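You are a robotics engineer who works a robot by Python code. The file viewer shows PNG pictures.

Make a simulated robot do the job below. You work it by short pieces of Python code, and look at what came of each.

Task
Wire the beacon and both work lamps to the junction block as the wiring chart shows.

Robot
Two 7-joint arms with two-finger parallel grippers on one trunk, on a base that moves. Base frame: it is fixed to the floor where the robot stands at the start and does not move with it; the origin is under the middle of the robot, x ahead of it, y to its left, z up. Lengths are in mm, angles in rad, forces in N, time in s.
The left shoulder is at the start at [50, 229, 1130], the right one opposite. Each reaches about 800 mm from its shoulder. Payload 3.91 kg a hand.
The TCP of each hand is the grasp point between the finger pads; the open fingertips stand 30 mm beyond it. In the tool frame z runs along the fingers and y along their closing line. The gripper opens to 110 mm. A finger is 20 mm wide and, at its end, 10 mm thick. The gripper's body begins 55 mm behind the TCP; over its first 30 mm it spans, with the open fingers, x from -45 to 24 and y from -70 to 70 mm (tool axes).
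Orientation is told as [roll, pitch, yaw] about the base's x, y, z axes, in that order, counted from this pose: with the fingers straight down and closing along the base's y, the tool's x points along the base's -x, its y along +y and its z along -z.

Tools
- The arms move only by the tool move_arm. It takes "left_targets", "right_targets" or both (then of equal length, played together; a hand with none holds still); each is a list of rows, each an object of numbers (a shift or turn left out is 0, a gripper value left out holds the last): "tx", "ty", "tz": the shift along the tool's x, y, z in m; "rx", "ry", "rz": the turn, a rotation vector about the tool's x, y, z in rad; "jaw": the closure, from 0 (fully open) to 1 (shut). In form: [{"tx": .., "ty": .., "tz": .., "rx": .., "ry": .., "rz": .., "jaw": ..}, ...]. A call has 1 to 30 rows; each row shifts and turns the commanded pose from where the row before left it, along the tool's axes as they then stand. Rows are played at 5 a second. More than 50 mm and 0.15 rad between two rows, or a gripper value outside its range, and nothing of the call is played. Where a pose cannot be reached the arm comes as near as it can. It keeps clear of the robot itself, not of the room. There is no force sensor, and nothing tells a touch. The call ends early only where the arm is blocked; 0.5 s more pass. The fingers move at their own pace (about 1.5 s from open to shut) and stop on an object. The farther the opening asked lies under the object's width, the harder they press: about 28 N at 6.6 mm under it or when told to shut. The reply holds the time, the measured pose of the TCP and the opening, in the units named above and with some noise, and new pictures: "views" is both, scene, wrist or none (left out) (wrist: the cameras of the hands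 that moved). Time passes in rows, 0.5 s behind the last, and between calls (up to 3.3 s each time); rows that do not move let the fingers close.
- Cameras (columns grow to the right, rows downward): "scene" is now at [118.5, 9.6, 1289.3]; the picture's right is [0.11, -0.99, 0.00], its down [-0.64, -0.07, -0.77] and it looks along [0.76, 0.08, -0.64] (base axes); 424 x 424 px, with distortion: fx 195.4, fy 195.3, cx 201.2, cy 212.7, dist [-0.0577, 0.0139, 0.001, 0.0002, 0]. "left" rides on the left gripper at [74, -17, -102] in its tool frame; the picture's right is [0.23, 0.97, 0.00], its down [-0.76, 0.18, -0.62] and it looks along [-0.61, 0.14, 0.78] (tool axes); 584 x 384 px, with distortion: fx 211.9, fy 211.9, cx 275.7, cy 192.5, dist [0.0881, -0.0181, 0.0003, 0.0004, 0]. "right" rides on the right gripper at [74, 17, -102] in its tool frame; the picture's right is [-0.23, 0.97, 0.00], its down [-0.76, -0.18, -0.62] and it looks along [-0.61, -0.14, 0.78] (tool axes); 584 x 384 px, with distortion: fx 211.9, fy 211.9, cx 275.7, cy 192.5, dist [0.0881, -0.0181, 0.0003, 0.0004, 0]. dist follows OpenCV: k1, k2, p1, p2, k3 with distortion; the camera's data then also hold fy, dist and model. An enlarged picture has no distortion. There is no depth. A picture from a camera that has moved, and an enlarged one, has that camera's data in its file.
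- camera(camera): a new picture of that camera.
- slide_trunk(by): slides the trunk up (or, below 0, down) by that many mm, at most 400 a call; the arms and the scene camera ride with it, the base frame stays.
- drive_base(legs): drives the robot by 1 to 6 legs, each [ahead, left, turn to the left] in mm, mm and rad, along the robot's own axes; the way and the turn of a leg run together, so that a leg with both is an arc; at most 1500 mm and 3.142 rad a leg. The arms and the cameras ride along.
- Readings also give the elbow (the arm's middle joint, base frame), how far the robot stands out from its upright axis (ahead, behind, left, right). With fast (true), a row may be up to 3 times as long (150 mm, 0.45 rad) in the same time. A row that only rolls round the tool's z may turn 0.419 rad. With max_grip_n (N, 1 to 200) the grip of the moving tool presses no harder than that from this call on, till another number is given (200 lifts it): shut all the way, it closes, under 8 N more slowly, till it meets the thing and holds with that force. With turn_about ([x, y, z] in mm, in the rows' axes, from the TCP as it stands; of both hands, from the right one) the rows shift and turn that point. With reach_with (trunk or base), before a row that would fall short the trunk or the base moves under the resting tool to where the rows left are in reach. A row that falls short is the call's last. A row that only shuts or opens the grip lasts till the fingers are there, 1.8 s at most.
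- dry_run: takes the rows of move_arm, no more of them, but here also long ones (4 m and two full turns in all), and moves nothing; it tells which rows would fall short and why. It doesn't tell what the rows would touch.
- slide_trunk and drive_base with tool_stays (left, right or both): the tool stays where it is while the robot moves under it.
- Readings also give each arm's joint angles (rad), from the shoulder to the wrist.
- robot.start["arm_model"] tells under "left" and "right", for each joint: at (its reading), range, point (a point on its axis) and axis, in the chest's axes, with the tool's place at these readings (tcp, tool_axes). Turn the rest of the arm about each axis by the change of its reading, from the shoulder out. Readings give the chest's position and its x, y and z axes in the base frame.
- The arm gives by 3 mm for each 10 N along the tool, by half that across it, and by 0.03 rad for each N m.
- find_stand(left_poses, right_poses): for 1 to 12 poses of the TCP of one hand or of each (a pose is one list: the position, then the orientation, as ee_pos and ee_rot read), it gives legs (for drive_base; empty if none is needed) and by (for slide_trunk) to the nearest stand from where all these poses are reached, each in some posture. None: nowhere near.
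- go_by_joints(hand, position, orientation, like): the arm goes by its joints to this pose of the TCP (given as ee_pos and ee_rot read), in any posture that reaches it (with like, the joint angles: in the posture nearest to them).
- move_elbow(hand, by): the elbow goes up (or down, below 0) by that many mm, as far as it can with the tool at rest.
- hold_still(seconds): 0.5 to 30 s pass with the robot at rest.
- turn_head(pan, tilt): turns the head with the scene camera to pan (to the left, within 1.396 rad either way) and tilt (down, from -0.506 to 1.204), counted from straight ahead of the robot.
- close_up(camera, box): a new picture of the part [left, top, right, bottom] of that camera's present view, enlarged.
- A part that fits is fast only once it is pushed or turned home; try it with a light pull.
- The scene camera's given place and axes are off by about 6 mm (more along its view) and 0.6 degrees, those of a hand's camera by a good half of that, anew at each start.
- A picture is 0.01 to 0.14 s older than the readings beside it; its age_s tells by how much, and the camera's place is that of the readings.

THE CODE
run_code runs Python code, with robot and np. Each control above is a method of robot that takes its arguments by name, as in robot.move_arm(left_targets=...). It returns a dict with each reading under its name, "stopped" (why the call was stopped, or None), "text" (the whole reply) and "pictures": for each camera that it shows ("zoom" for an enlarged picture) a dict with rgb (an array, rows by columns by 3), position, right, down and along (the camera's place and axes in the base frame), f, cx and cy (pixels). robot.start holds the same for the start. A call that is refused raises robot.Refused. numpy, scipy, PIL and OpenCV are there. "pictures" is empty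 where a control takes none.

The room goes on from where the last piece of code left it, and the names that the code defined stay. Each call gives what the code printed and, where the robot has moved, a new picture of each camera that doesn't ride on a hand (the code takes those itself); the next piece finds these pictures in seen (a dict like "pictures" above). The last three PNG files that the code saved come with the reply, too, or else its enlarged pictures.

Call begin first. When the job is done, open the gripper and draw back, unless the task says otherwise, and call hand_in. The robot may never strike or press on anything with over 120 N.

Request:
begin()

```text
The code runs in /workdir/runs/start0.
time_s: 0.0
left_ee_pos: [358.2, 211.8, 1191.2]
left_ee_rot: [-0.002, 0.0, 0.002]
left_gripper_width: 110.2
left_joint angles: [2.185, 0.864, -1.484, 1.855, 2.145, -1.963, 1.127]
left_elbow: [226.5, 453.0, 1256.6]
right_ee_pos: [326.3, -132.4, 1225.2]
right_ee_rot: [0.001, 0.0, -0.001]
right_gripper_width: 110.1
right_joint angles: [2.136, 0.62, -1.274, 1.812, -0.913, 2.011, -1.726]
right_elbow: [269.4, -393.8, 1277.7]
trunk travel left (down, up): [-350.0, 153.0]
robot x, y, heading: [0.4, -3.0, 0.0]
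stands out: [404.0, 295.0, 515.0, 460.0]
chest position: [-0.1, -0.4, 1130.6]
chest axes: [[1.0, 0.0, 0.0], [0.0, 1.0, 0.0], [0.0, 0.0, 1.0]]
head pan, tilt: [0.108, 0.693]
at 0 s; pictures: scene
```

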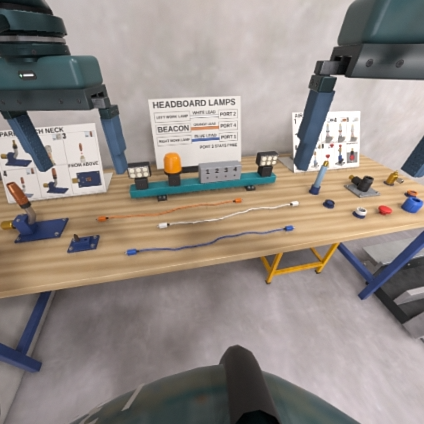

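```python
from PIL import Image
import json
print(robot.start.keys())
for k,v in robot.start.items():
    if k not in('pictures',): print(k, str(v)[:1500])
p=robot.start['pictures']['scene']; print({k:v for k,v in p.items() if k!='rgb'})
r=robot.close_up(camera='scene', box=[140,90,250,170]); 
Image.fromarray(r['pictures']['zoom']['rgb']).save('a.png')
print(r['text'])
r=robot.close_up(camera='scene', box=[120,135,290,215]); 
Image.fromarray(r['pictures']['zoom']['rgb']).save('b.png')
r=robot.close_up(camera='scene', box=[85,150,315,270]); 
Image.fromarray(r['pictures']['zoom']['rgb']).save('c.png')
print({k:v for k,v in r['pictures']['zoom'].items() if k!='rgb'})
```

```text
dict_keys(['stopped', 'text', 'time_s', 'left_ee_pos', 'left_ee_rot', 'left_gripper_width', 'left_joint angles', 'left_elbow', 'right_ee_pos', 'right_ee_rot', 'right_gripper_width', 'right_joint angles', 'right_elbow', 'trunk travel left (down, up)', 'robot x, y, heading', 'stands out', 'chest position', 'chest axes', 'head pan, tilt', 'pictures', 'arm_model'])
stopped None
text time_s: 0.0
left_ee_pos: [358.2, 211.8, 1191.2]
left_ee_rot: [-0.002, 0.0, 0.002]
left_gripper_width: 110.2
left_joint angles: [2.185, 0.864, -1.484, 1.855, 2.145, -1.963, 1.127]
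left_elbow: [226.5, 453.0, 1256.6]
right_ee_pos: [326.3, -132.4, 1225.2]
right_ee_rot: [0.001, 0.0, -0.001]
right_gripper_width: 110.1
right_joint angles: [2.136, 0.62, -1.274, 1.812, -0.913, 2.011, -1.726]
right_elbow: [269.4, -393.8, 1277.7]
trunk travel left (down, up): [-350.0, 153.0]
robot x, y, heading: [0.4, -3.0, 0.0]
stands out: [404.0, 295.0, 515.0, 460.0]
chest position: [-0.1, -0.4, 1130.6]
chest axes: [[1.0, 0.0, 0.0], [0.0, 1.0, 0.0], [0.0, 0.0, 1.0]]
head pan, tilt: [0.108, 0.693]
time_s 0.0
left_ee_pos [358.2, 211.8, 1191.2]
left_ee_rot [-0.002, 0.0, 0.002]
left_gripper_width 110.2
left_joint angles [2.185, 0.864, -1.484, 1.855, 2.145, -1.963, 1.127]
left_elbow [226.5, 453.0, 1256.6]
right_ee_pos [326.3, -132.4, 1225.2]
right_ee_rot [0.001, 0.0, -0.001]
right_gripper_width 110.1
right_joint angles [2.136, 0.62, -1.274, 1.812, -0.913, 2.011, -1.726]
right_elbow [269.4, -393.8, 1277.7]
trunk travel left (down, up) [-350.0, 153.0]
robot x, y, heading [0.4, -3.0, 0.0]
stands out [404.0, 295.0, 515.0, 460.0]
chest position [-0.1, -0.4, 1130.6]
chest axes [[1.0, 0.0, 0.0], [0.0, 1.0, 0.0], [0.0, 0.0, 1.0]]
head pan, tilt [0.108, 0.693]
arm_model {'left': {'at': [2.18585, 0.86411, -1.48388, 1.85476, 2.14518, -1.96297, 1.12713], 'range': [[-1.15192, 2.96706], [-0.40143, 2.56563], [-2.56563, 2.56563], [0.03491, 2.51327], [-2.86234, 2.86234], [-2.00713, 2.00713], [-3.00197, 3.00197]], 'point': [[50.0, 164.6, 0.0], [50.0, 229.0, 0.0], [99.3, 299.7, 34.8], [225.8, 451.8, 126.3], [277.3, 382.7, 173.1], [358.4, 212.6, 251.1], [358.4, 212.6, 196.1]], 'axis': [[0.0, -1.0, 0.0], [-0.577, 0.0, 0.8168], [-0.5303, -0.7605, -0.3746], [0.6287, -0.0563, -0.7756], [-0.3974, 0.834, -0.3827], [-0.9027, -0.4302, 0.0], [-0.0003, 0.0005, 1.0]], 'slides': [False, False, False, False,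 False, False, False], 'tcp': [358.4, 212.5, 61.1], 'tool_axes': [[-1.0, -0.001, -0.0003], [-0.001, 1.0, -0.0005], [0.0003, -0.0005, -1.0]]}, 'right': {'at': [2.13593, 0.62046, -1.27357, 1.81095, -0.91368, 2.00992, -1.72613], 'range': [[-1.15192, 2.96706], [-0.40143, 2.56563], [-2.56563, 2.56563], [0.03491, 2.51327], [-2.86234, 2.86234], [-2.00713, 2.00713], [-3.00197, 3.00197]], 'point': [[50.0, -164.6, 0.0], [50.0, -229.0, 0.0], [113.9, -283.1, 40.5], [269.3, -393.7, 146.0], [297.6, -315.4, 197.9], [326.2, -133.1, 284.7], [326.2, -133.0, 229.7]], 'axis': [[0.0, -1.0, 0.0], [0.5355, 0.0, -0.8446], [0.6872, -0.5813, 0.4357], [-0.6558, -0.2383, 0.7164], [0.1402, 0.8939, 0.4257], [-0.9879, 0.155, -0.0001], [0.0002, 0.0005, -1.0]], 'slides': [False, False, False, False, False, False, False], 'tcp': [326.2, -133.0, 94.7], 'tool_axes': [[-1.0, 0.0003, -0.0002], [0.00
{'position': array([ 118.5,    9.6, 1289.3]), 'right': array([ 0.1072, -0.9942,  0.    ]), 'down': array([-0.6357, -0.0685, -0.7689]), 'along': array([ 0.7645,  0.0824, -0.6394]), 'f': 195.4, 'cx': 201.2, 'cy': 212.7, 'fy': 195.3, 'dist': array([-0.0577,  0.0139,  0.001 ,  0.0002,  0.    ]), 'model': 'radial', 'age_s': 0.079}
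3.75 times; it has an f, cx and cy of its own
{'position': array([ 118.5,    9.6, 1289.3]), 'right': array([ 0.1072, -0.9942,  0.    ]), 'down': array([-0.6357, -0.0685, -0.7689]), 'along': array([ 0.7645,  0.0824, -0.6394]), 'f': 351.2, 'cx': 214.2, 'cy': 217.1, 'age_s': 0.079}
at 0 s; pictures: a.png, b.png, c.png
```

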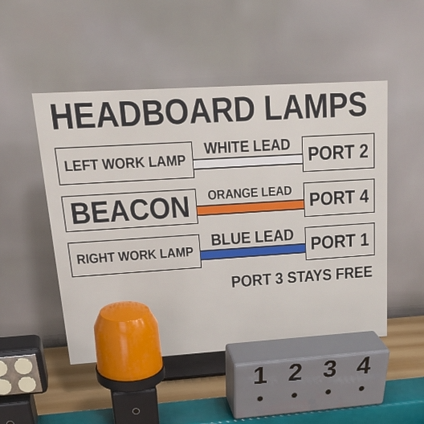

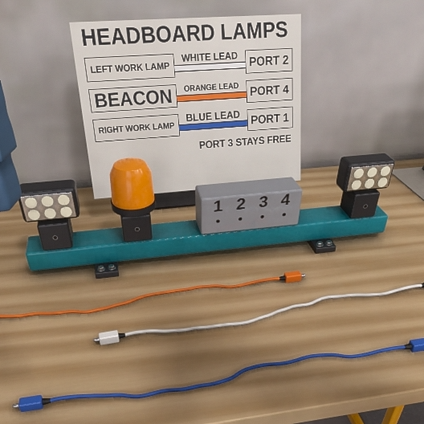

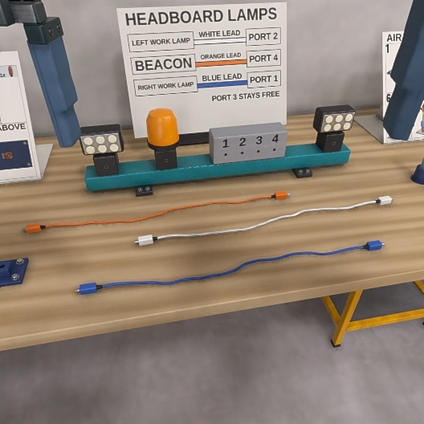

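```python
def sv(r,name,key=None):
    P=r['pictures']
    if key is None: key=list(P.keys())[0]
    Image.fromarray(P[key]['rgb']).save(name)
    return P[key]
z1=sv(robot.close_up(camera='scene', box=[120,145,190,215]),'a.png')
z2=sv(robot.close_up(camera='scene', box=[215,140,285,210]),'b.png')
L=robot.camera(camera='left'); R=robot.camera(camera='right')
print(L['text'])
l0=L['pictures']['left']; r0=R['pictures']['right']
Image.fromarray(np.vstack([l0['rgb'],r0['rgb']])).save('c.png')
print({k:v for k,v in l0.items() if k!='rgb'})
print({k:v for k,v in r0.items() if k!='rgb'})
```

```text
taken
{'position': array([ 283.3,  194.5, 1293.7]), 'right': array([-0.228 ,  0.9736, -0.0012]), 'down': array([0.7607, 0.1789, 0.6239]), 'along': array([ 0.6077,  0.1414, -0.7815]), 'f': 211.9, 'cx': 275.7, 'cy': 192.5, 'fy': 211.9, 'dist': array([ 0.0881, -0.0181,  0.0003,  0.0004,  0.    ]), 'model': 'radial', 'age_s': 0.083}
{'position': array([ 251.7, -115.9, 1327.3]), 'right': array([2.280e-01, 9.737e-01, 8.000e-04]), 'down': array([ 0.7608, -0.1786,  0.6239]), 'along': array([ 0.6076, -0.1417, -0.7815]), 'f': 211.9, 'cx': 275.7, 'cy': 192.5, 'fy': 211.9, 'dist': array([ 0.0881, -0.0181,  0.0003,  0.0004,  0.    ]), 'model': 'radial', 'age_s': 0.073}
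at 0 s; pictures: a.png, b.png, c.png
```

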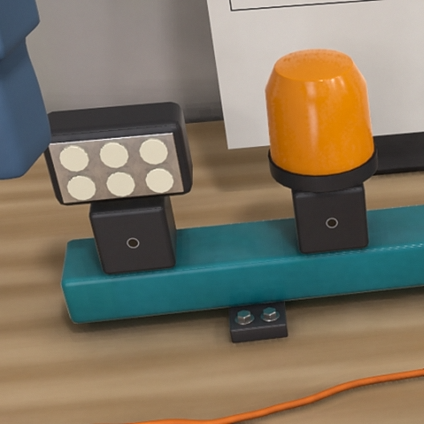

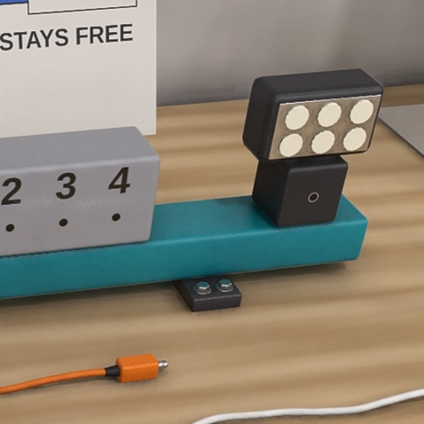

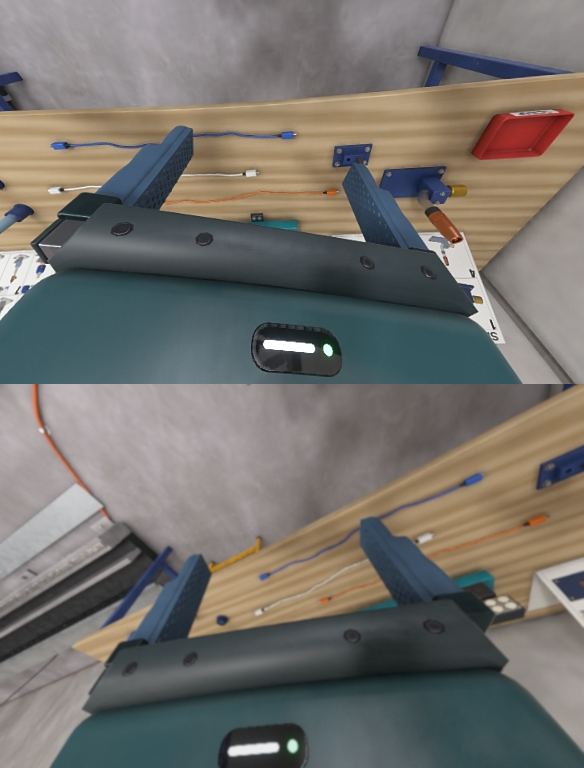

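```python
import cv2
from scipy.spatial.transform import Rotation as Rot
def ray(p,u,v):
    fy=p.get('fy',p['f'])
    if 'dist' in p and p['dist'] is not None:
        K=np.array([[p['f'],0,p['cx']],[0,fy,p['cy']],[0,0,1]])
        x,y=cv2.undistortPointsIter(np.array([[[u,v]]],float),K,np.array(p['dist'],float),None,None,(cv2.TERM_CRITERIA_COUNT|cv2.TERM_CRITERIA_EPS,100,1e-9))[0,0]
    else:
        x=(u-p['cx'])/p['f']; y=(v-p['cy'])/fy
    d=np.array(p['right'])*x+np.array(p['down'])*y+np.array(p['along'])
    return np.array(p['position'],float), d/np.linalg.norm(d)
def proj(p,X):
    X=np.array(X,float)-np.array(p['position'])
    c=np.array([X@p['right'],X@p['down'],X@p['along']])
    x,y=c[0]/c[2],c[1]/c[2]
    fy=p.get('fy',p['f'])
    if 'dist' in p and p['dist'] is not None:
        k1,k2,p1,p2,k3=p['dist']; r2=x*x+y*y
        f=1+k1*r2+k2*r2*r2+k3*r2**3
        x,y=x*f+2*p1*x*y+p2*(r2+2*x*x), y*f+p1*(r2+2*y*y)+2*p2*x*y
    return np.array([p['f']*x+p['cx'],fy*y+p['cy']])
def tri(obs):
    A=np.zeros((3,3));b=np.zeros(3);rs=[]
    for p,u,v in obs:
        o,d=ray(p,u,v);M=np.eye(3)-np.outer(d,d);A+=M;b+=M@o;rs.append((o,d))
    X=np.linalg.solve(A,b)
    return X,[round(float(np.linalg.norm(np.cross(X-o,d))),2) for o,d in rs]
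def onz(p,u,v,z):
    o,d=ray(p,u,v);return o+d*(z-o[2])/d[2]
np.set_printoptions(precision=3,suppress=True)
s0=robot.start['pictures']['scene']
print('blue L',tri([(s0,131.5,252),(l0,288.5,135),(r0,473,480-384)]))
print('blue R',tri([(s0,289,228.5),(l0,60,146),(r0,264,577-384)]))
print('white L',tri([(s0,163.5,225.5),(l0,251,174),(r0,425,539-384)]))
print('white R',tri([(s0,294.5,203.5),(l0,54,190),(r0,260,611-384)]))
print('or L',tri([(s0,102,218.5),(l0,331,192),(r0,537,521-384)]))
print('or R',tri([(s0,238,201),(r0,325,600-384)]))
```

```text
blue L (array([487.584, 273.337, 801.949]), [3.06, 2.71, 5.53])
blue R (array([ 643.358, -247.002,  808.117]), [2.4, 2.29, 4.62])
white L (array([617.392, 202.378, 804.801]), [4.49, 1.63, 6.07])
white R (array([ 780.864, -297.665,  819.521]), [1.83, 1.47, 3.05])
or L (array([626.302, 441.993, 806.527]), [3.52, 3.07, 5.79])
or R (array([793.43 , -71.259, 805.521]), [2.94, 2.94])
at 0 s; pictures: none, as the robot has not moved
```

```python
for u,v in [(2,297),(100,284),(200,268),(300,249),(420,226)]:
    print('edge',onz(s0,u,v,800))
# bar bottom front corners
print('bar L',onz(z1,73,323,808),'bar R',onz(z2,357,259,808))
print('foot',onz(z1,232,342,800),onz(z1,287,337,800),onz(z2,190,312,800),onz(z2,241,305,800))
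r=robot.turn_head(pan=0.3,tilt=1.1); sv(r,'a.png'); print(r['text'])
r=robot.turn_head(pan=1.0,tilt=0.8); sv(r,'b.png')
r=robot.turn_head(pan=-0.8,tilt=0.8); sv(r,'c.png')
r=robot.turn_head(pan=0.28,tilt=0.65)
```

```text
edge [296.941 564.535 800.   ]
edge [367.38  317.717 800.   ]
edge [451.093  48.997 800.   ]
edge [ 555.029 -265.537  800.   ]
edge [ 715.668 -764.791  800.   ]
bar L [758.406 378.07  808.   ] bar R [ 956.355 -253.368  808.   ]
foot [758.784 263.165 800.   ] [768.849 225.813 800.   ] [ 876.873 -116.969  800.   ] [ 890.91  -156.649  800.   ]
time_s: 1.3
left_ee_pos: [358.2, 211.8, 1191.2]
left_ee_rot: [-0.002, 0.0, 0.002]
left_gripper_width: 110.2
left_joint angles: [2.185, 0.864, -1.484, 1.855, 2.145, -1.963, 1.127]
left_elbow: [226.5, 453.0, 1256.6]
right_ee_pos: [326.3, -132.4, 1225.2]
right_ee_rot: [0.001, 0.0, -0.001]
right_gripper_width: 110.1
right_joint angles: [2.136, 0.62, -1.274, 1.812, -0.915, 2.011, -1.726]
right_elbow: [269.4, -393.8, 1277.7]
trunk travel left (down, up): [-350.0, 153.0]
robot x, y, heading: [0.4, -3.0, 0.0]
stands out: [404.0, 295.0, 515.0, 460.0]
chest position: [-0.1, -0.4, 1130.6]
chest axes: [[1.0, 0.0, 0.0], [0.0, 1.0, 0.0], [0.0, 0.0, 1.0]]
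head pan, tilt: [0.3, 1.1]
at 7 s; pictures: scene, a.png, b.png, c.png
```

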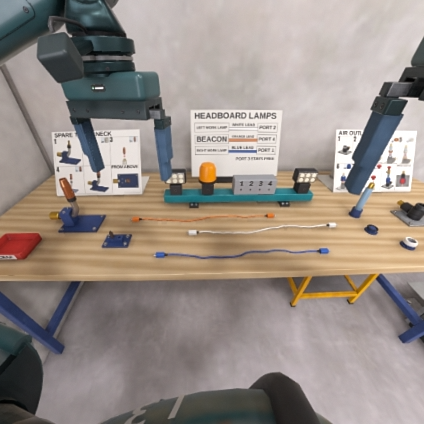

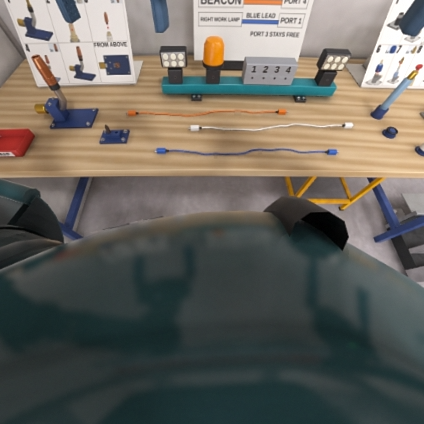

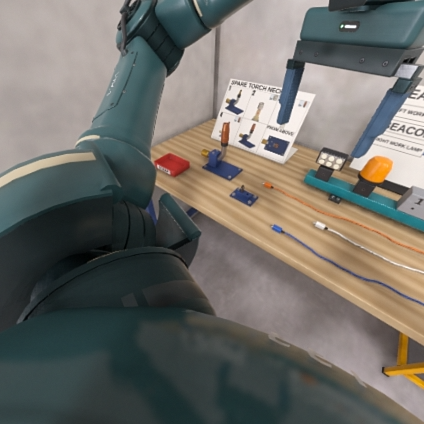

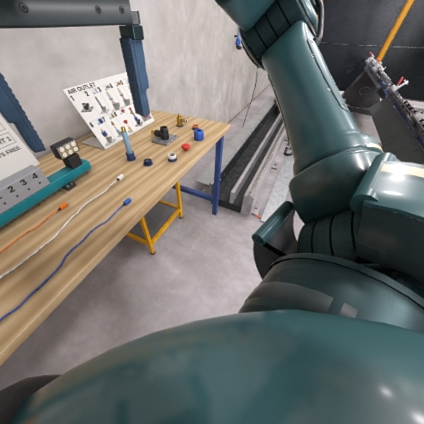

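```python
R0=np.diag([-1.,1,-1])
def e2R(e): return Rot.from_euler('xyz',e).as_matrix()@R0
def R2e(R): return Rot.from_matrix(R@R0.T).as_euler('xyz')
ST={}
def upd(r):
    for k,v in r.items():
        if k not in('pictures','text'): ST[k]=v
    if r.get('stopped'): print('STOPPED:',r['stopped'])
    return r
upd(r)
def pose(h): return np.array(ST[h+'_ee_pos'],float), e2R(ST[h+'_ee_rot'])
def mkrows(p0,Ra,p1,Rb,step=35,rstep=0.12,n=None):
    rv=Rot.from_matrix(Ra.T@Rb).as_rotvec()
    d=np.array(p1,float)-p0
    if n is None: n=int(max(1,np.ceil(np.linalg.norm(d)/step),np.ceil(np.linalg.norm(rv)/rstep)))
    rows=[];R=Ra.copy()
    dR=Rot.from_rotvec(rv/n).as_matrix()
    for i in range(n):
        t=R.T@d/n/1000
        rows.append(dict(tx=float(t[0]),ty=float(t[1]),tz=float(t[2]),rx=float(rv[0]/n),ry=float(rv[1]/n),rz=float(rv[2]/n)))
        R=R@dR
    return rows
def play(h,rows,**kw):
    r=None
    for i in range(0,len(rows),30):
        r=upd(robot.move_arm(**{h+'_targets':rows[i:i+30]},**kw))
        if r.get('stopped'): break
    return r
def goto(h,p1,Rb=None,step=35,rstep=0.12,jaw=None,quiet=False,**kw):
    p0,Ra=pose(h)
    if Rb is None: Rb=Ra
    rows=mkrows(p0,Ra,p1,Rb,step,rstep)
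    if jaw is not None:
        rows[0]['jaw']=float(jaw)
    r=play(h,rows,**kw)
    p,R=pose(h)
    if not quiet: print(h,'at',p,'err',p-np.array(p1),'rot err %.4f'%np.linalg.norm(Rot.from_matrix(R.T@Rb).as_rotvec()),'w',ST[h+'_gripper_width'])
    return r
def dry(h,p1,Rb):
    p0,Ra=pose(h)
    rows=mkrows(p0,Ra,p1,Rb,50,0.15)
    if len(rows)>30: rows=mkrows(p0,Ra,p1,Rb,n=30)
    r=robot.dry_run(**{h+'_targets':rows}); print(r['text']); return r
p,R=pose('left')
d=dry('left',[400,211,1190],e2R([0,0.7,0]))
print(d.keys())
```

```text
left hand would fall short: row 5 (row 5: joint 3, 5, 6 at its end (1 is at the shoulder); short by 5.0 mm and 0.07 rad; the last pose is in reach with the trunk moved by 50.0 mm; with reach_with the robot looks for a place from which the rows are in reach)
dict_keys(['stopped', 'text', 'left hand would fall short', 'pictures'])
at 7 s; pictures: scene
```

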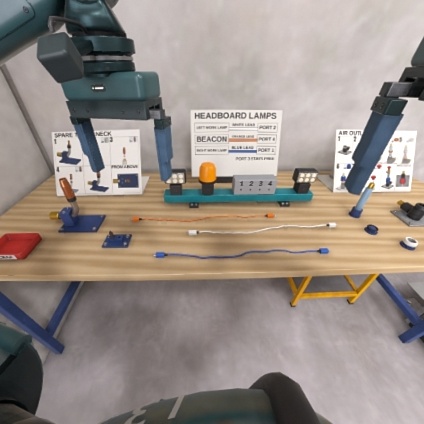

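```python
d=dry('left',[330,300,1050],e2R([0,0,-1.6]))
d=dry('left',[330,250,1050],e2R([0,0.6,0]))
d=dry('left',[330,250,1050],e2R([0,0.6,-0.6]))
```

```text
every row is in reach
every row is in reach
every row is in reach
at 7 s; pictures: scene
```

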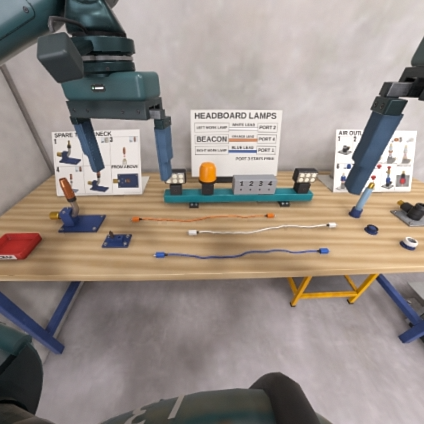

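```python
goto('left',[330,300,1050],e2R([0,0,-1.6]))
c1=sv(robot.camera(camera='left'),'a.png')
print({k:v for k,v in c1.items() if k!='rgb'})
print(ST)
```

```text
left at [ 330.3  299.4 1049. ] err [ 0.3 -0.6 -1. ] rot err 0.0066 w 110.2
{'position': array([ 315.2,  372.9, 1153.4]), 'right': array([ 0.981,  0.195, -0.001]), 'down': array([ 0.154, -0.771,  0.618]), 'along': array([ 0.119, -0.606, -0.786]), 'f': 211.9, 'cx': 275.7, 'cy': 192.5, 'fy': 211.9, 'dist': array([ 0.088, -0.018,  0.   ,  0.   ,  0.   ]), 'model': 'radial', 'age_s': 0.069}
{'stopped': None, 'time_s': 9.9, 'left_ee_pos': [330.3, 299.4, 1049.0], 'left_ee_rot': [-0.003, 0.005, -1.603], 'left_gripper_width': 110.2, 'left_joint angles': [1.927, 1.306, -1.552, 2.211, 1.868, -1.808, -0.66], 'left_elbow': [145.5, 523.3, 1163.9], 'right_ee_pos': [326.4, -132.5, 1225.2], 'right_ee_rot': [0.001, 0.0, -0.001], 'right_gripper_width': 110.1, 'right_joint angles': [2.136, 0.621, -1.274, 1.812, -0.915, 2.009, -1.726], 'right_elbow': [269.4, -393.8, 1277.7], 'trunk travel left (down, up)': [-350.0, 153.0], 'robot x, y, heading': [0.4, -3.0, 0.0], 'stands out': [401.0, 295.0, 585.0, 460.0], 'chest position': [-0.0, -0.5, 1130.9], 'chest axes': [[1.0, 0.0, -0.0001], [0.0, 1.0, 0.0002], [0.0001, -0.0002, 1.0]], 'head pan, tilt': [0.279, 0.649], "left joints allow a turn about the tool's z of": [2.269, -3.665]}
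at 10 s; pictures: scene, a.png
```

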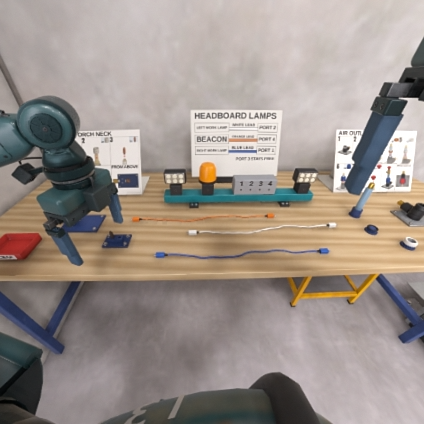

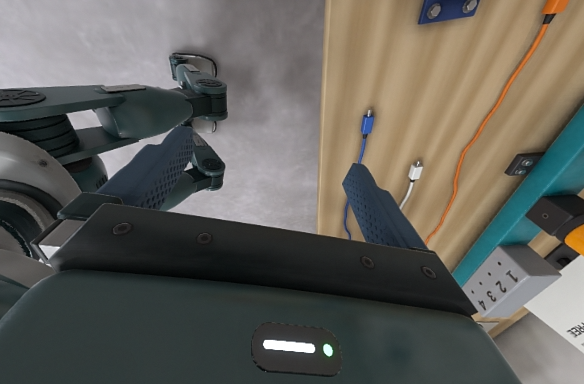

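```python
print('foot',onz(c1,227,100,0),onz(c1,227,100,80),onz(c1,223,170,0))
for z in (400,600,700,800): print(z,onz(c1,100,165,z),onz(c1,185,110,z),onz(c1,75,180,z))
TH=0.305
def frame(th):
    global EN,EL,EZ,TH
    TH=th;EN=np.array([np.cos(th),np.sin(th),0]);EL=np.array([-np.sin(th),np.cos(th),0]);EZ=np.array([0,0,1.])
frame(TH)
def W(n,l,z): return EN*n+EL*l+EZ*z
def T(p): p=np.array(p,float);return np.array([p@EN,p@EL,p[2]])
def onn(p,u,v,n):
    o,d=ray(p,u,v);return o+d*(n-o@EN)/(d@EN)
for nm,p,u,v in [('Llamp',z1,133,243),('beacon',z1,332,223),('Rlamp',z2,313,197),('p2',z2,10,228),('p3',z2,63,222),('p4',z2,116,217)]:
    print(nm,T(onn(p,u,v,845)))
print('beacon tri',T(tri([(z1,332,223),(c1,545,217)])[0]),tri([(z1,332,223),(c1,545,217)])[1])
print('p4 tri',T(tri([(z2,116,217),(c1,470,297)])[0]))
print('blue L',T(tri([(s0,131.5,252),(l0,288.5,135),(c1,367,124)])[0]))
```

```text
foot [130.883  21.87    0.   ] [143.667  46.217  80.   ] [ 126.361 -403.326    0.   ]
400 [-275.401 -208.159  400.   ] [ 57.826  81.457 400.   ] [-389.876 -304.869  400.   ]
600 [-118.618  -53.909  600.   ] [126.15  158.825 600.   ] [-202.704 -124.946  600.   ]
700 [-40.227  23.216 700.   ] [160.311 197.508 700.   ] [-109.118  -34.985  700.   ]
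800 [ 38.165 100.34  800.   ] [194.473 236.192 800.   ] [-15.532  54.977 800.   ]
Llamp [845.     80.92  863.145]
beacon [845.    -57.151 863.055]
Rlamp [ 845.    -482.313  863.215]
p2 [ 845.    -241.501  862.895]
p3 [ 845.    -282.163  863.437]
p4 [ 845.    -323.477  863.136]
beacon tri [830.165 -56.635 873.353] [1.41, 1.41]
p4 tri [ 810.698 -309.399  884.17 ]
blue L [546.333 113.87  799.822]
at 10 s; pictures: none, as the robot has not moved
```

```python
goto('left',[340,220,1130],e2R([0,0,0]))
goto('right',[340,-220,1130],e2R([0,0,0]))
r=upd(robot.drive_base(legs=[[0,0,0.305],[180,-195,0]]))
print(r['text'])
r=upd(robot.turn_head(pan=0,tilt=0.65))
print(T(ST['chest position']))
```

```text
left at [ 341.4  220.9 1129.8] err [ 1.4  0.9 -0.2] rot err 0.0058 w 110.2
right at [ 338.7 -220.2 1127.5] err [-1.3 -0.2 -2.5] rot err 0.0022 w 110.1
time_s: 17.7
left_ee_pos: [492.7, 181.1, 1130.1]
left_ee_rot: [-0.003, -0.003, 0.307]
left_gripper_width: 110.2
left_joint angles: [2.194, 0.991, -1.623, 2.072, 2.103, -1.805, 1.136]
left_elbow: [281.3, 383.9, 1237.0]
right_ee_pos: [623.5, -240.3, 1128.8]
right_ee_rot: [0.001, -0.001, 0.306]
right_gripper_width: 110.1
right_joint angles: [2.107, 0.986, -1.52, 2.073, -1.056, 1.848, -1.972]
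right_elbow: [581.9, -522.1, 1228.4]
trunk travel left (down, up): [-350.0, 153.0]
robot x, y, heading: [233.0, -131.7, 0.304]
stands out: [385.0, 295.0, 539.0, 537.0]
chest position: [235.3, -132.1, 1130.0]
chest axes: [[0.9531, 0.3027, 0.0003], [-0.3027, 0.9531, -0.0005], [-0.0004, 0.0004, 1.0]]
head pan, tilt: [0.279, 0.649]
[ 184.667 -197.992 1129.4  ]
at 19 s; pictures: scene
```

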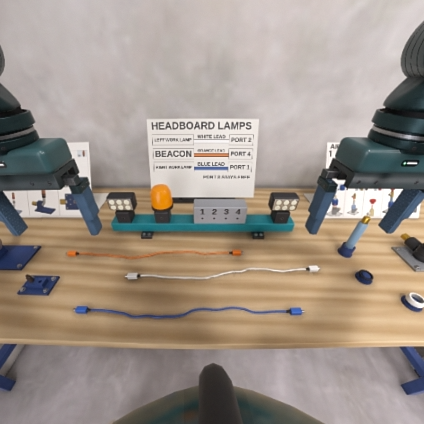

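```python
s1=seen['scene']
print(ST['head pan, tilt'],{k:v for k,v in s1.items() if k!='rgb'})
def zoom_at(cam,pic,X,half):
    u,v=proj(pic,X)
    return robot.close_up(camera=cam,box=[float(u-half),float(v-half),float(u+half),float(v+half)])['pictures']['zoom']
def grid(ims,nc,name):
    ims=[i['rgb'] if isinstance(i,dict) else i for i in ims]
    h=max(i.shape[0] for i in ims);w=max(i.shape[1] for i in ims)
    nr=-(-len(ims)//nc);G=np.zeros((nr*h,nc*w,3),np.uint8)
    for k,i in enumerate(ims): G[(k//nc)*h:(k//nc)*h+i.shape[0],(k%nc)*w:(k%nc)*w+i.shape[1]]=i
    Image.fromarray(G).save(name)
Z=[zoom_at('scene',s1,W(840,l,875),35) for l in (10,-260,-480)]
grid(Z,3,'a.png')
PL={'oL':(730,234),'oR':(735,-306),'wL':(650,8),'wR':(655,-518),'bL':(547,114),'bR':(540,-428)}
ZP={k:zoom_at('scene',s1,W(n,l,806),35) for k,(n,l) in PL.items()}
grid(list(ZP.values()),2,'b.png')
print({k:v for k,v in Z[0].items() if k!='rgb'})
```

```text
[0.002, 0.649] {'position': array([ 350.5,  -96.4, 1293.4]), 'right': array([ 0.304, -0.953,  0.   ]), 'down': array([-0.576, -0.183, -0.797]), 'along': array([ 0.759,  0.242, -0.604]), 'f': 195.4, 'cx': 201.2, 'cy': 212.7, 'fy': 195.3, 'dist': array([-0.058,  0.014,  0.001,  0.   ,  0.   ]), 'model': 'radial', 'age_s': 0.082}
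{'position': array([ 350.5,  -96.4, 1293.4]), 'right': array([ 0.304, -0.953,  0.   ]), 'down': array([-0.576, -0.183, -0.797]), 'along': array([ 0.759,  0.242, -0.604]), 'f': 1160.1, 'cx': 564.9, 'cy': 195.2, 'age_s': 0.082}
at 19 s; pictures: a.png, b.png
```

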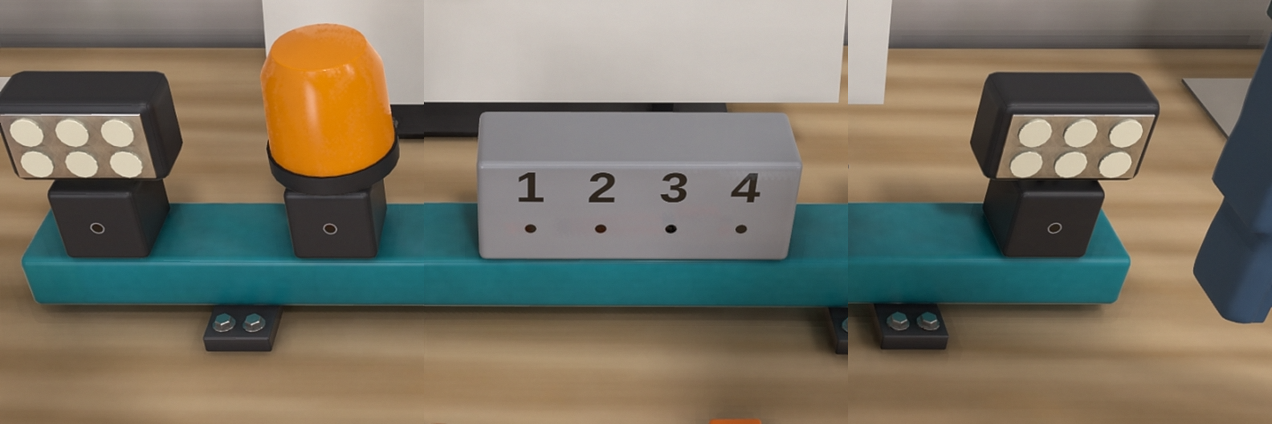

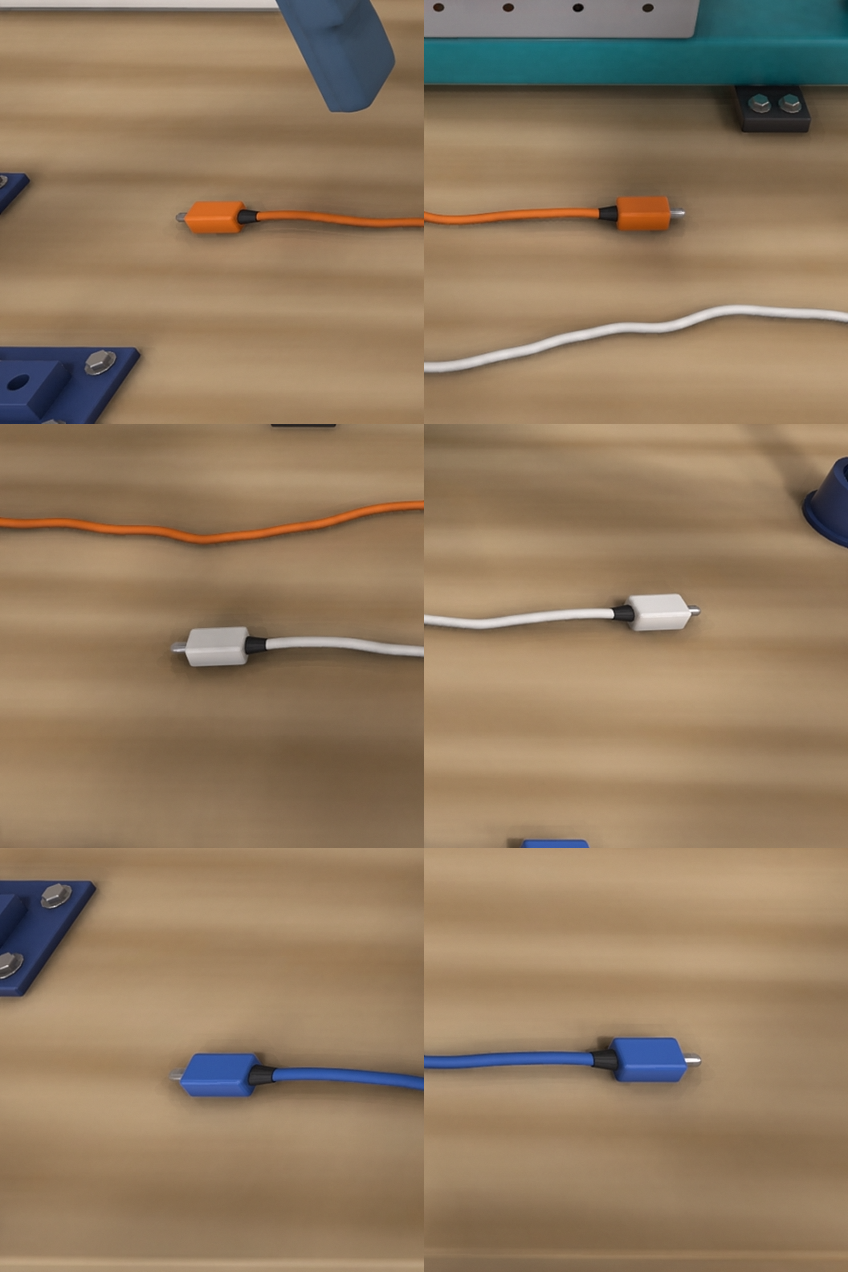

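```python
def RT(yaw,tilt,roll=0): return e2R([roll,-np.radians(tilt),TH+np.radians(yaw)])
def tcp_for(g,R,zoff=24): return np.array(g)-R[:,2]*zoff
for h,n,l,z,yaw in [('left',825,81,865,0),('left',825,-57,865,0),('left',825,-201,865,0),('right',825,-241,865,0),('right',825,-323,865,0),('right',825,-482,865,0),
   ('left',730,234,806,90),('left',650,8,806,90),('left',547,114,806,90),('right',735,-306,806,-90),('right',655,-518,806,-90),('right',540,-428,806,-90)]:
    R=RT(yaw,35);print(h,n,l,yaw,end=': ');dry(h,tcp_for(W(n,l,z),R),R)
```

```text
left 825 81 0: every row is in reach
left 825 -57 0: every row is in reach
left 825 -201 0: every row is in reach
right 825 -241 0: every row is in reach
right 825 -323 0: every row is in reach
right 825 -482 0: every row is in reach
left 730 234 90: every row is in reach
left 650 8 90: every row is in reach
left 547 114 90: every row is in reach
right 735 -306 -90: every row is in reach
right 655 -518 -90: every row is in reach
right 540 -428 -90: every row is in reach
at 19 s; pictures: scene
```

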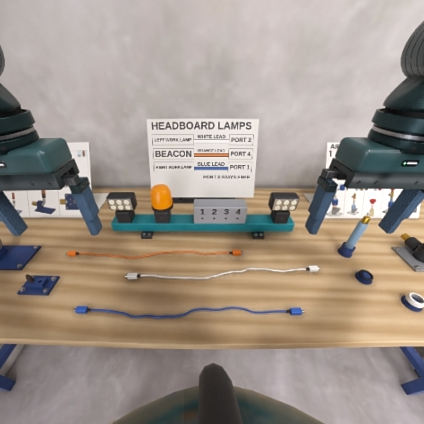

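```python
goto('left',W(690,-50,940),RT(0,35))
goto('right',W(690,-380,940),RT(0,35))
a=robot.camera(camera='left')['pictures']['left'];b=robot.camera(camera='right')['pictures']['right']
grid([a,b],1,'a.png')
print(ST)
```

```text
left at [673.7 158.  940.6] err [ 0.531 -1.51   0.6  ] rot err 0.0069 w 110.2
right at [ 771.9 -155.9  938.8] err [-0.366 -0.64  -1.2  ] rot err 0.0061 w 110.1
{'stopped': None, 'time_s': 23.0, 'left_ee_pos': [673.8, 158.2, 940.8], 'left_ee_rot': [0.004, -0.607, 0.301], 'left_gripper_width': 110.2, 'left_joint angles': [1.758, 0.712, -1.901, 2.014, 0.986, -1.199, 1.464], 'left_elbow': [387.0, 353.6, 1168.6], 'right_ee_pos': [771.9, -155.9, 938.8], 'right_ee_rot': [0.0, -0.612, 0.311], 'right_gripper_width': 110.1, 'right_joint angles': [1.669, 0.859, -1.801, 2.056, -2.192, 1.216, -1.792], 'right_elbow': [626.5, -482.7, 1143.2], 'trunk travel left (down, up)': [-350.0, 153.0], 'robot x, y, heading': [233.4, -131.9, 0.304], 'stands out': [532.0, 295.0, 484.0, 515.0], 'chest position': [235.2, -131.9, 1129.0], 'chest axes': [[0.9531, 0.3026, 0.0001], [-0.3026, 0.9531, -0.0001], [-0.0001, 0.0, 1.0]], 'head pan, tilt': [0.002, 0.649], "left joints allow a turn about the tool's z of": [4.712, -2.967], "right joints allow a turn about the tool's z of": [5.585, -1.571]}
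at 23 s; pictures: scene, a.png
```

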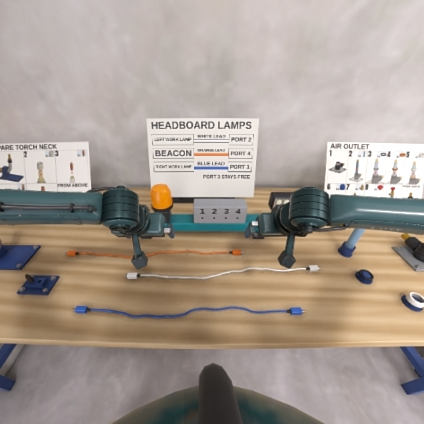

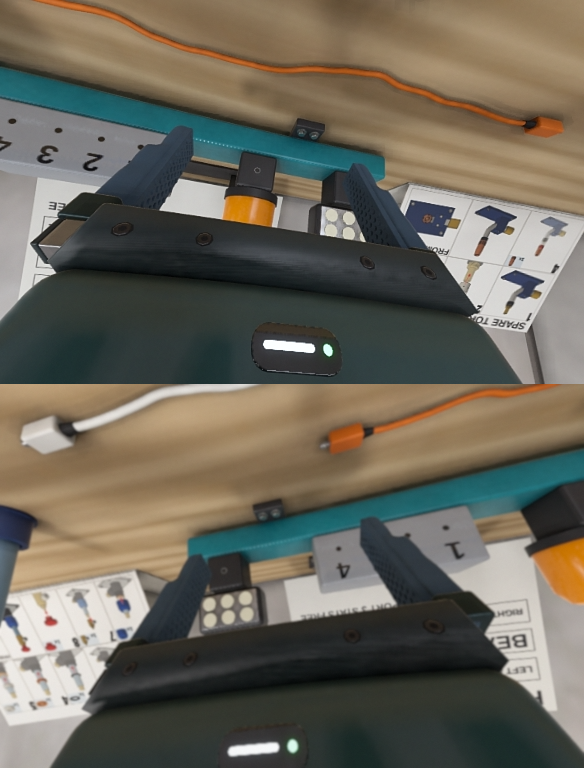

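```python
SOCK={'LL':np.array([838,81,867.]),'B':np.array([838,-57,867.]),'p1':np.array([838,-201,867.]),'p2':np.array([838,-241,867.]),'p3':np.array([838,-281,867.]),'p4':np.array([838,-321,867.]),'RL':np.array([838,-479,867.])}
SW={k:W(*v) for k,v in SOCK.items()}
CORR={'left':np.zeros(6),'right':np.zeros(6),'scene':np.zeros(6)}
def cR(p): 
    M=np.column_stack([p['right'],p['down'],p['along']]);U,_,Vt=np.linalg.svd(M);return U@Vt
def fix(p,cam,c=None):
    c=CORR[cam] if c is None else c
    R=cR(p);q=dict(p)
    q['position']=np.array(p['position'])+R@c[:3]
    R2=R@Rot.from_rotvec(c[3:]).as_matrix()
    q['right'],q['down'],q['along']=R2[:,0],R2[:,1],R2[:,2]
    return q
def snap(cam): 
    r=robot.camera(camera=cam);return r['pictures'][cam]
def zoomh(cam,pic,X,mag=6):
    u,v=proj(fix(pic,cam),X);H,Wd=pic['rgb'].shape[:2]
    hw,hh=Wd/2/mag,H/2/mag
    u=min(max(u,hw),Wd-hw);v=min(max(v,hh),H-hh)
    return robot.close_up(camera=cam,box=[float(u-hw),float(v-hh),float(u+hw),float(v+hh)])['pictures']['zoom']
def projN(p,X):
    X=X-np.array(p['position']);x=X@p['right'];y=X@p['down'];z=X@p['along'];x=x/z;y=y/z
    fy=p.get('fy',p['f'])
    if p.get('dist') is not None:
        k1,k2,p1,p2,k3=p['dist']; r2=x*x+y*y
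        f=1+k1*r2+k2*r2*r2+k3*r2**3
        x,y=x*f+2*p1*x*y+p2*(r2+2*x*x), y*f+p1*(r2+2*y*y)+2*p2*x*y
    return p['f']*x+p['cx'],fy*y+p['cy']
def rect(p,C,ex,ey,hw,hh,s=8):
    a=(np.arange(int(2*hw*s))+0.5)/s-hw;b=(np.arange(int(2*hh*s))+0.5)/s-hh
    A,B=np.meshgrid(a,b);X=C+A[...,None]*ex+B[...,None]*ey
    u,v=projN(p,X)
    return cv2.remap(p['rgb'],u.astype(np.float32),v.astype(np.float32),cv2.INTER_CUBIC)
zs=[zoomh('left',a,SW[k]) for k in ('B','p2','p3')]+[zoomh('right',b,SW[k]) for k in ('RL','p4','p1')]
grid(zs,3,'a.png')
print({k:v for k,v in zs[0].items() if k!='rgb'})
grid([rect(z,SW[k],-EL,-EZ,16,16) for z,k in zip(zs,('B','p2','p3','RL','p4','p1'))],3,'b.png')
```

```text
{'position': array([565.6, 105.8, 982.4]), 'right': array([-0.467,  0.875, -0.128]), 'down': array([0.206, 0.248, 0.947]), 'along': array([ 0.86 ,  0.415, -0.296]), 'f': 1279.3, 'cx': 389.5, 'cy': 346.5, 'age_s': 0.082}
at 23 s; pictures: a.png, b.png
```

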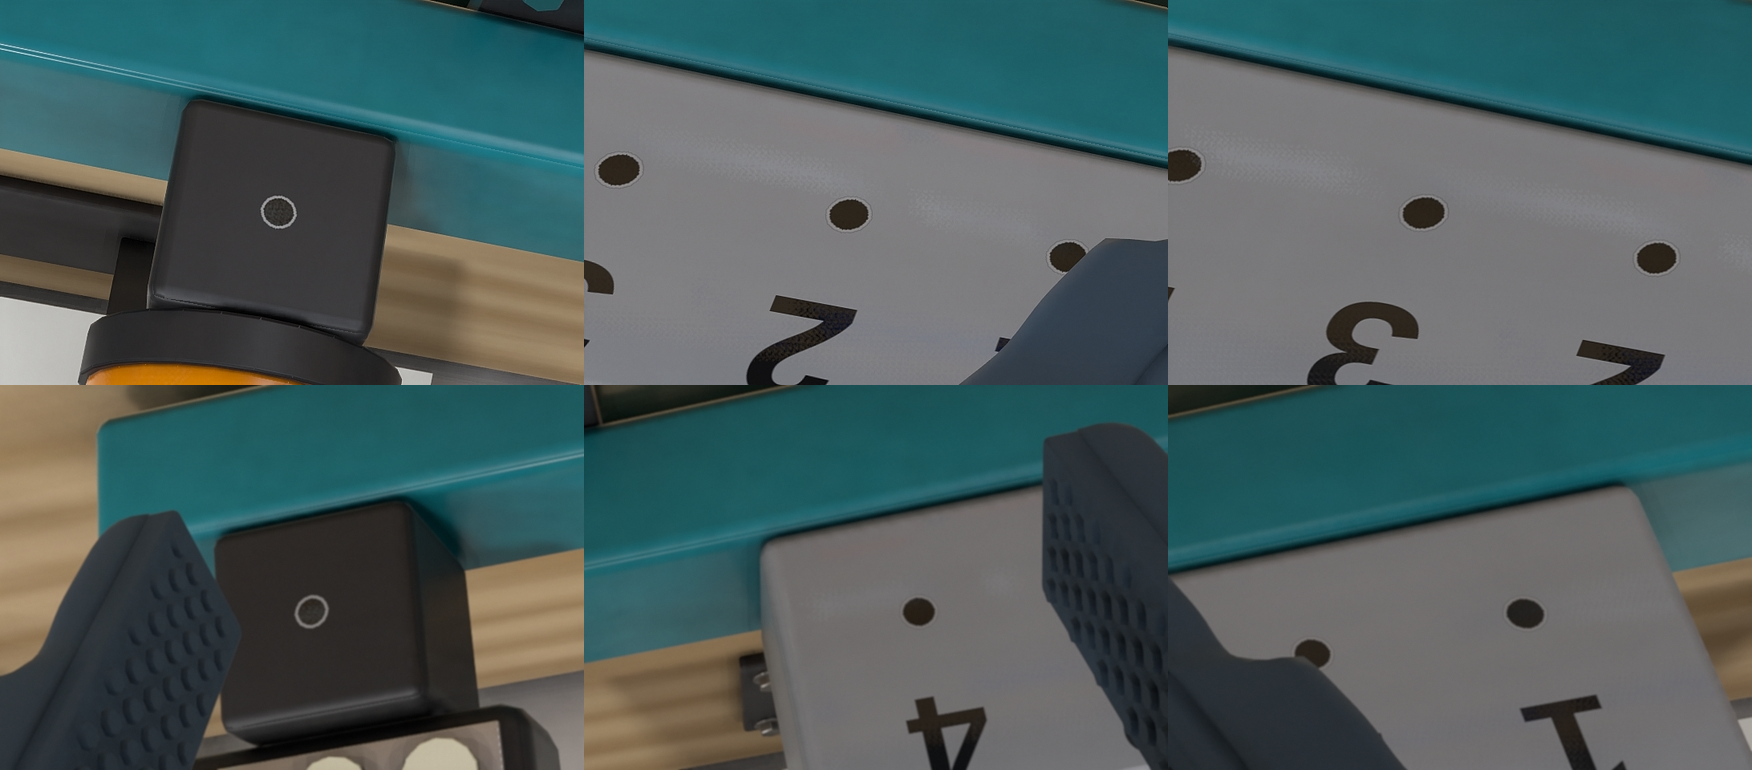

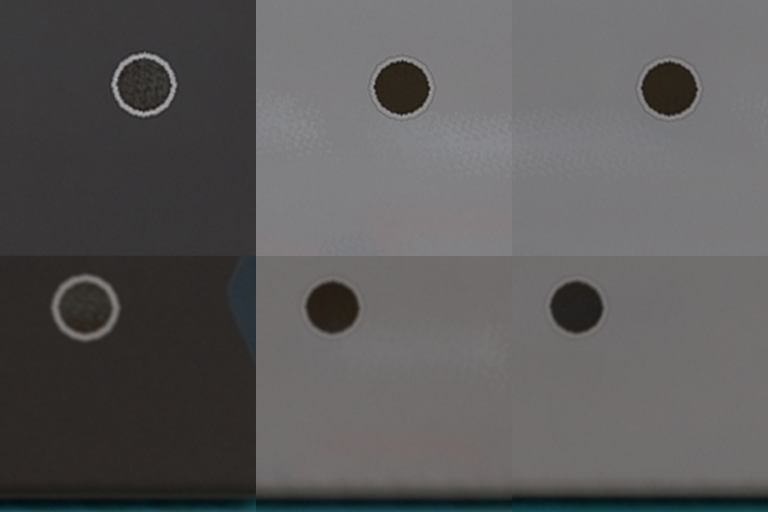

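```python
def templ(kind,s=8):
    r=np.hypot(*np.meshgrid((np.arange(12*s)+.5)/s-6,(np.arange(12*s)+.5)/s-6))
    if kind=='ring': t=((r>3.35)&(r<4.0)).astype(np.float32)
    else: t=(r>3.35).astype(np.float32)+0.15*((r>3.35)&(r<4.0))
    return cv2.GaussianBlur(t.astype(np.float32),(0,0),1.5)
def detect(z,cam,k,hw=20,s=8):
    q=fix(z,cam);im=rect(q,SW[k],-EL,-EZ,hw,hw,s)
    g=im.astype(np.float32).mean(2)
    m=cv2.matchTemplate(g,templ('disc' if k[0]=='p' else 'ring',s),cv2.TM_CCOEFF_NORMED)
    _,sc,_,(x,y)=cv2.minMaxLoc(m)
    dx=dy=0
    if 0<x<m.shape[1]-1 and 0<y<m.shape[0]-1:
        dx=0.5*(m[y,x-1]-m[y,x+1])/(m[y,x-1]-2*m[y,x]+m[y,x+1]);dy=0.5*(m[y-1,x]-m[y+1,x])/(m[y-1,x]-2*m[y,x]+m[y+1,x])
    a_=(x+dx)/s+6-hw;b_=(y+dy)/s+6-hw
    X=SW[k]-EL*a_-EZ*b_
    return proj(q,X),sc,X,im
OBS=[]
def meta(z): return {k:v for k,v in z.items() if k!='rgb'}
def survey(cam,keys=None,thr=0.85,tag=None,verbose=True):
    pic=snap(cam);out=[];H,Wd=pic['rgb'].shape[:2];q=fix(pic,cam)
    for k in keys or SW:
        d=SW[k]-q['position']
        if d@q['along']<0.45*np.linalg.norm(d): continue
        u,v=proj(q,SW[k])
        if not(12<u<Wd-12 and 12<v<H-12): continue
        if cam!='scene' and v>(215+ (u-100)*0.12 if cam=='left' else 262-(u-100)*0.13): continue
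        z=zoomh(cam,pic,SW[k]);uv,sc,X,im=detect(z,cam,k)
        if sc>thr: OBS.append(dict(cam=cam,k=k,p=meta(z),uv=uv,sc=sc,tag=tag,t=ST['time_s']))
        out.append('%s %.2f %s'%(k,sc,np.round(T(X)[1:],1)))
    if verbose: print(cam,' | '.join(out))
    return pic
survey('left',tag='l0');survey('right',tag='r0');survey('scene',tag='s0')
goto('right',W(560,-520,1050),RT(0,20))
LP=[((720,-130,900),(0,35,0)),((720,-190,900),(-35,35,0)),((700,-120,930),(-20,10,0)),((720,0,920),(25,20,0)),((700,30,960),(0,50,0))]
pics=[]
for i,(p,o) in enumerate(LP):
    goto('left',W(*p),RT(*o));upd(robot.hold_still(seconds=0.5));pics.append(survey('left',tag='l%d'%(i+1)))
grid(pics,3,'a.png')
```

```text
left LL 0.27 [ 85.2 874.2] | B 0.93 [-59.  872.4] | p1 0.75 [-202.1  872.1] | p2 0.98 [-243.2  872. ] | p3 0.98 [-284.7  871.9] | p4 0.98 [-326.3  871.9]
right p1 0.99 [-193.1  876.6] | p2 0.68 [-233.4  876.6] | p3 0.47 [-267.9  857.5] | p4 0.99 [-314.6  876.6] | RL 0.97 [-473.7  876.5]
scene LL 0.25 [ 94.7 872.9] | B 0.24 [-59.3 876.8] | p1 0.98 [-199.2  864.6] | p2 0.98 [-240.2  864.3] | p3 0.98 [-280.8  864.6] | p4 0.98 [-321.8  864.5] | RL 0.23 [-486.7  864.6]
right at [ 690.6 -326.7 1047.4] err [ 0.293  1.136 -2.6  ] rot err 0.0056 w 110.1
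left at [727.9  93.6 899.4] err [ 2.092  1.389 -0.6  ] rot err 0.0115 w 110.2
left LL 0.85 [ 77.5 872. ] | B 0.93 [-57.7 872. ] | p1 0.98 [-200.  872.] | p2 0.44 [-245.5  873.1] | p3 0.98 [-282.4  872. ] | p4 0.98 [-323.8  872. ]
left at [741.5  34.4 901.4] err [-2.326 -0.58   1.4  ] rot err 0.0071 w 110.2
left B 0.95 [-58.1 871.1] | p1 0.98 [-201.3  870. ] | p2 0.98 [-242.6  869.7] | p3 0.98 [-284.2  869.3] | p4 0.98 [-326.  869.] | RL 0.24 [-488.2  865.2]
left at [702.3  97.6 933. ] err [-1.428  1.856  3.   ] rot err 0.0073 w 110.2
left LL 0.92 [ 79.1 870. ] | B 0.92 [-58.  868.8] | p1 0.32 [-215.   858.5]
left at [684.8 214.6 918.1] err [-1.97  -1.611 -1.9  ] rot err 0.0049 w 110.2
left LL 0.91 [ 75.9 872.1] | B 0.23 [-43.  860.1]
left at [658.5 236.6 958.7] err [-0.184 -2.221 -1.3  ] rot err 0.0047 w 110.2
left LL 0.89 [ 75.7 872.6] | B 0.92 [-59.9 872.3] | p1 0.99 [-202.6  872. ]
at 36 s; pictures: scene, a.png
```

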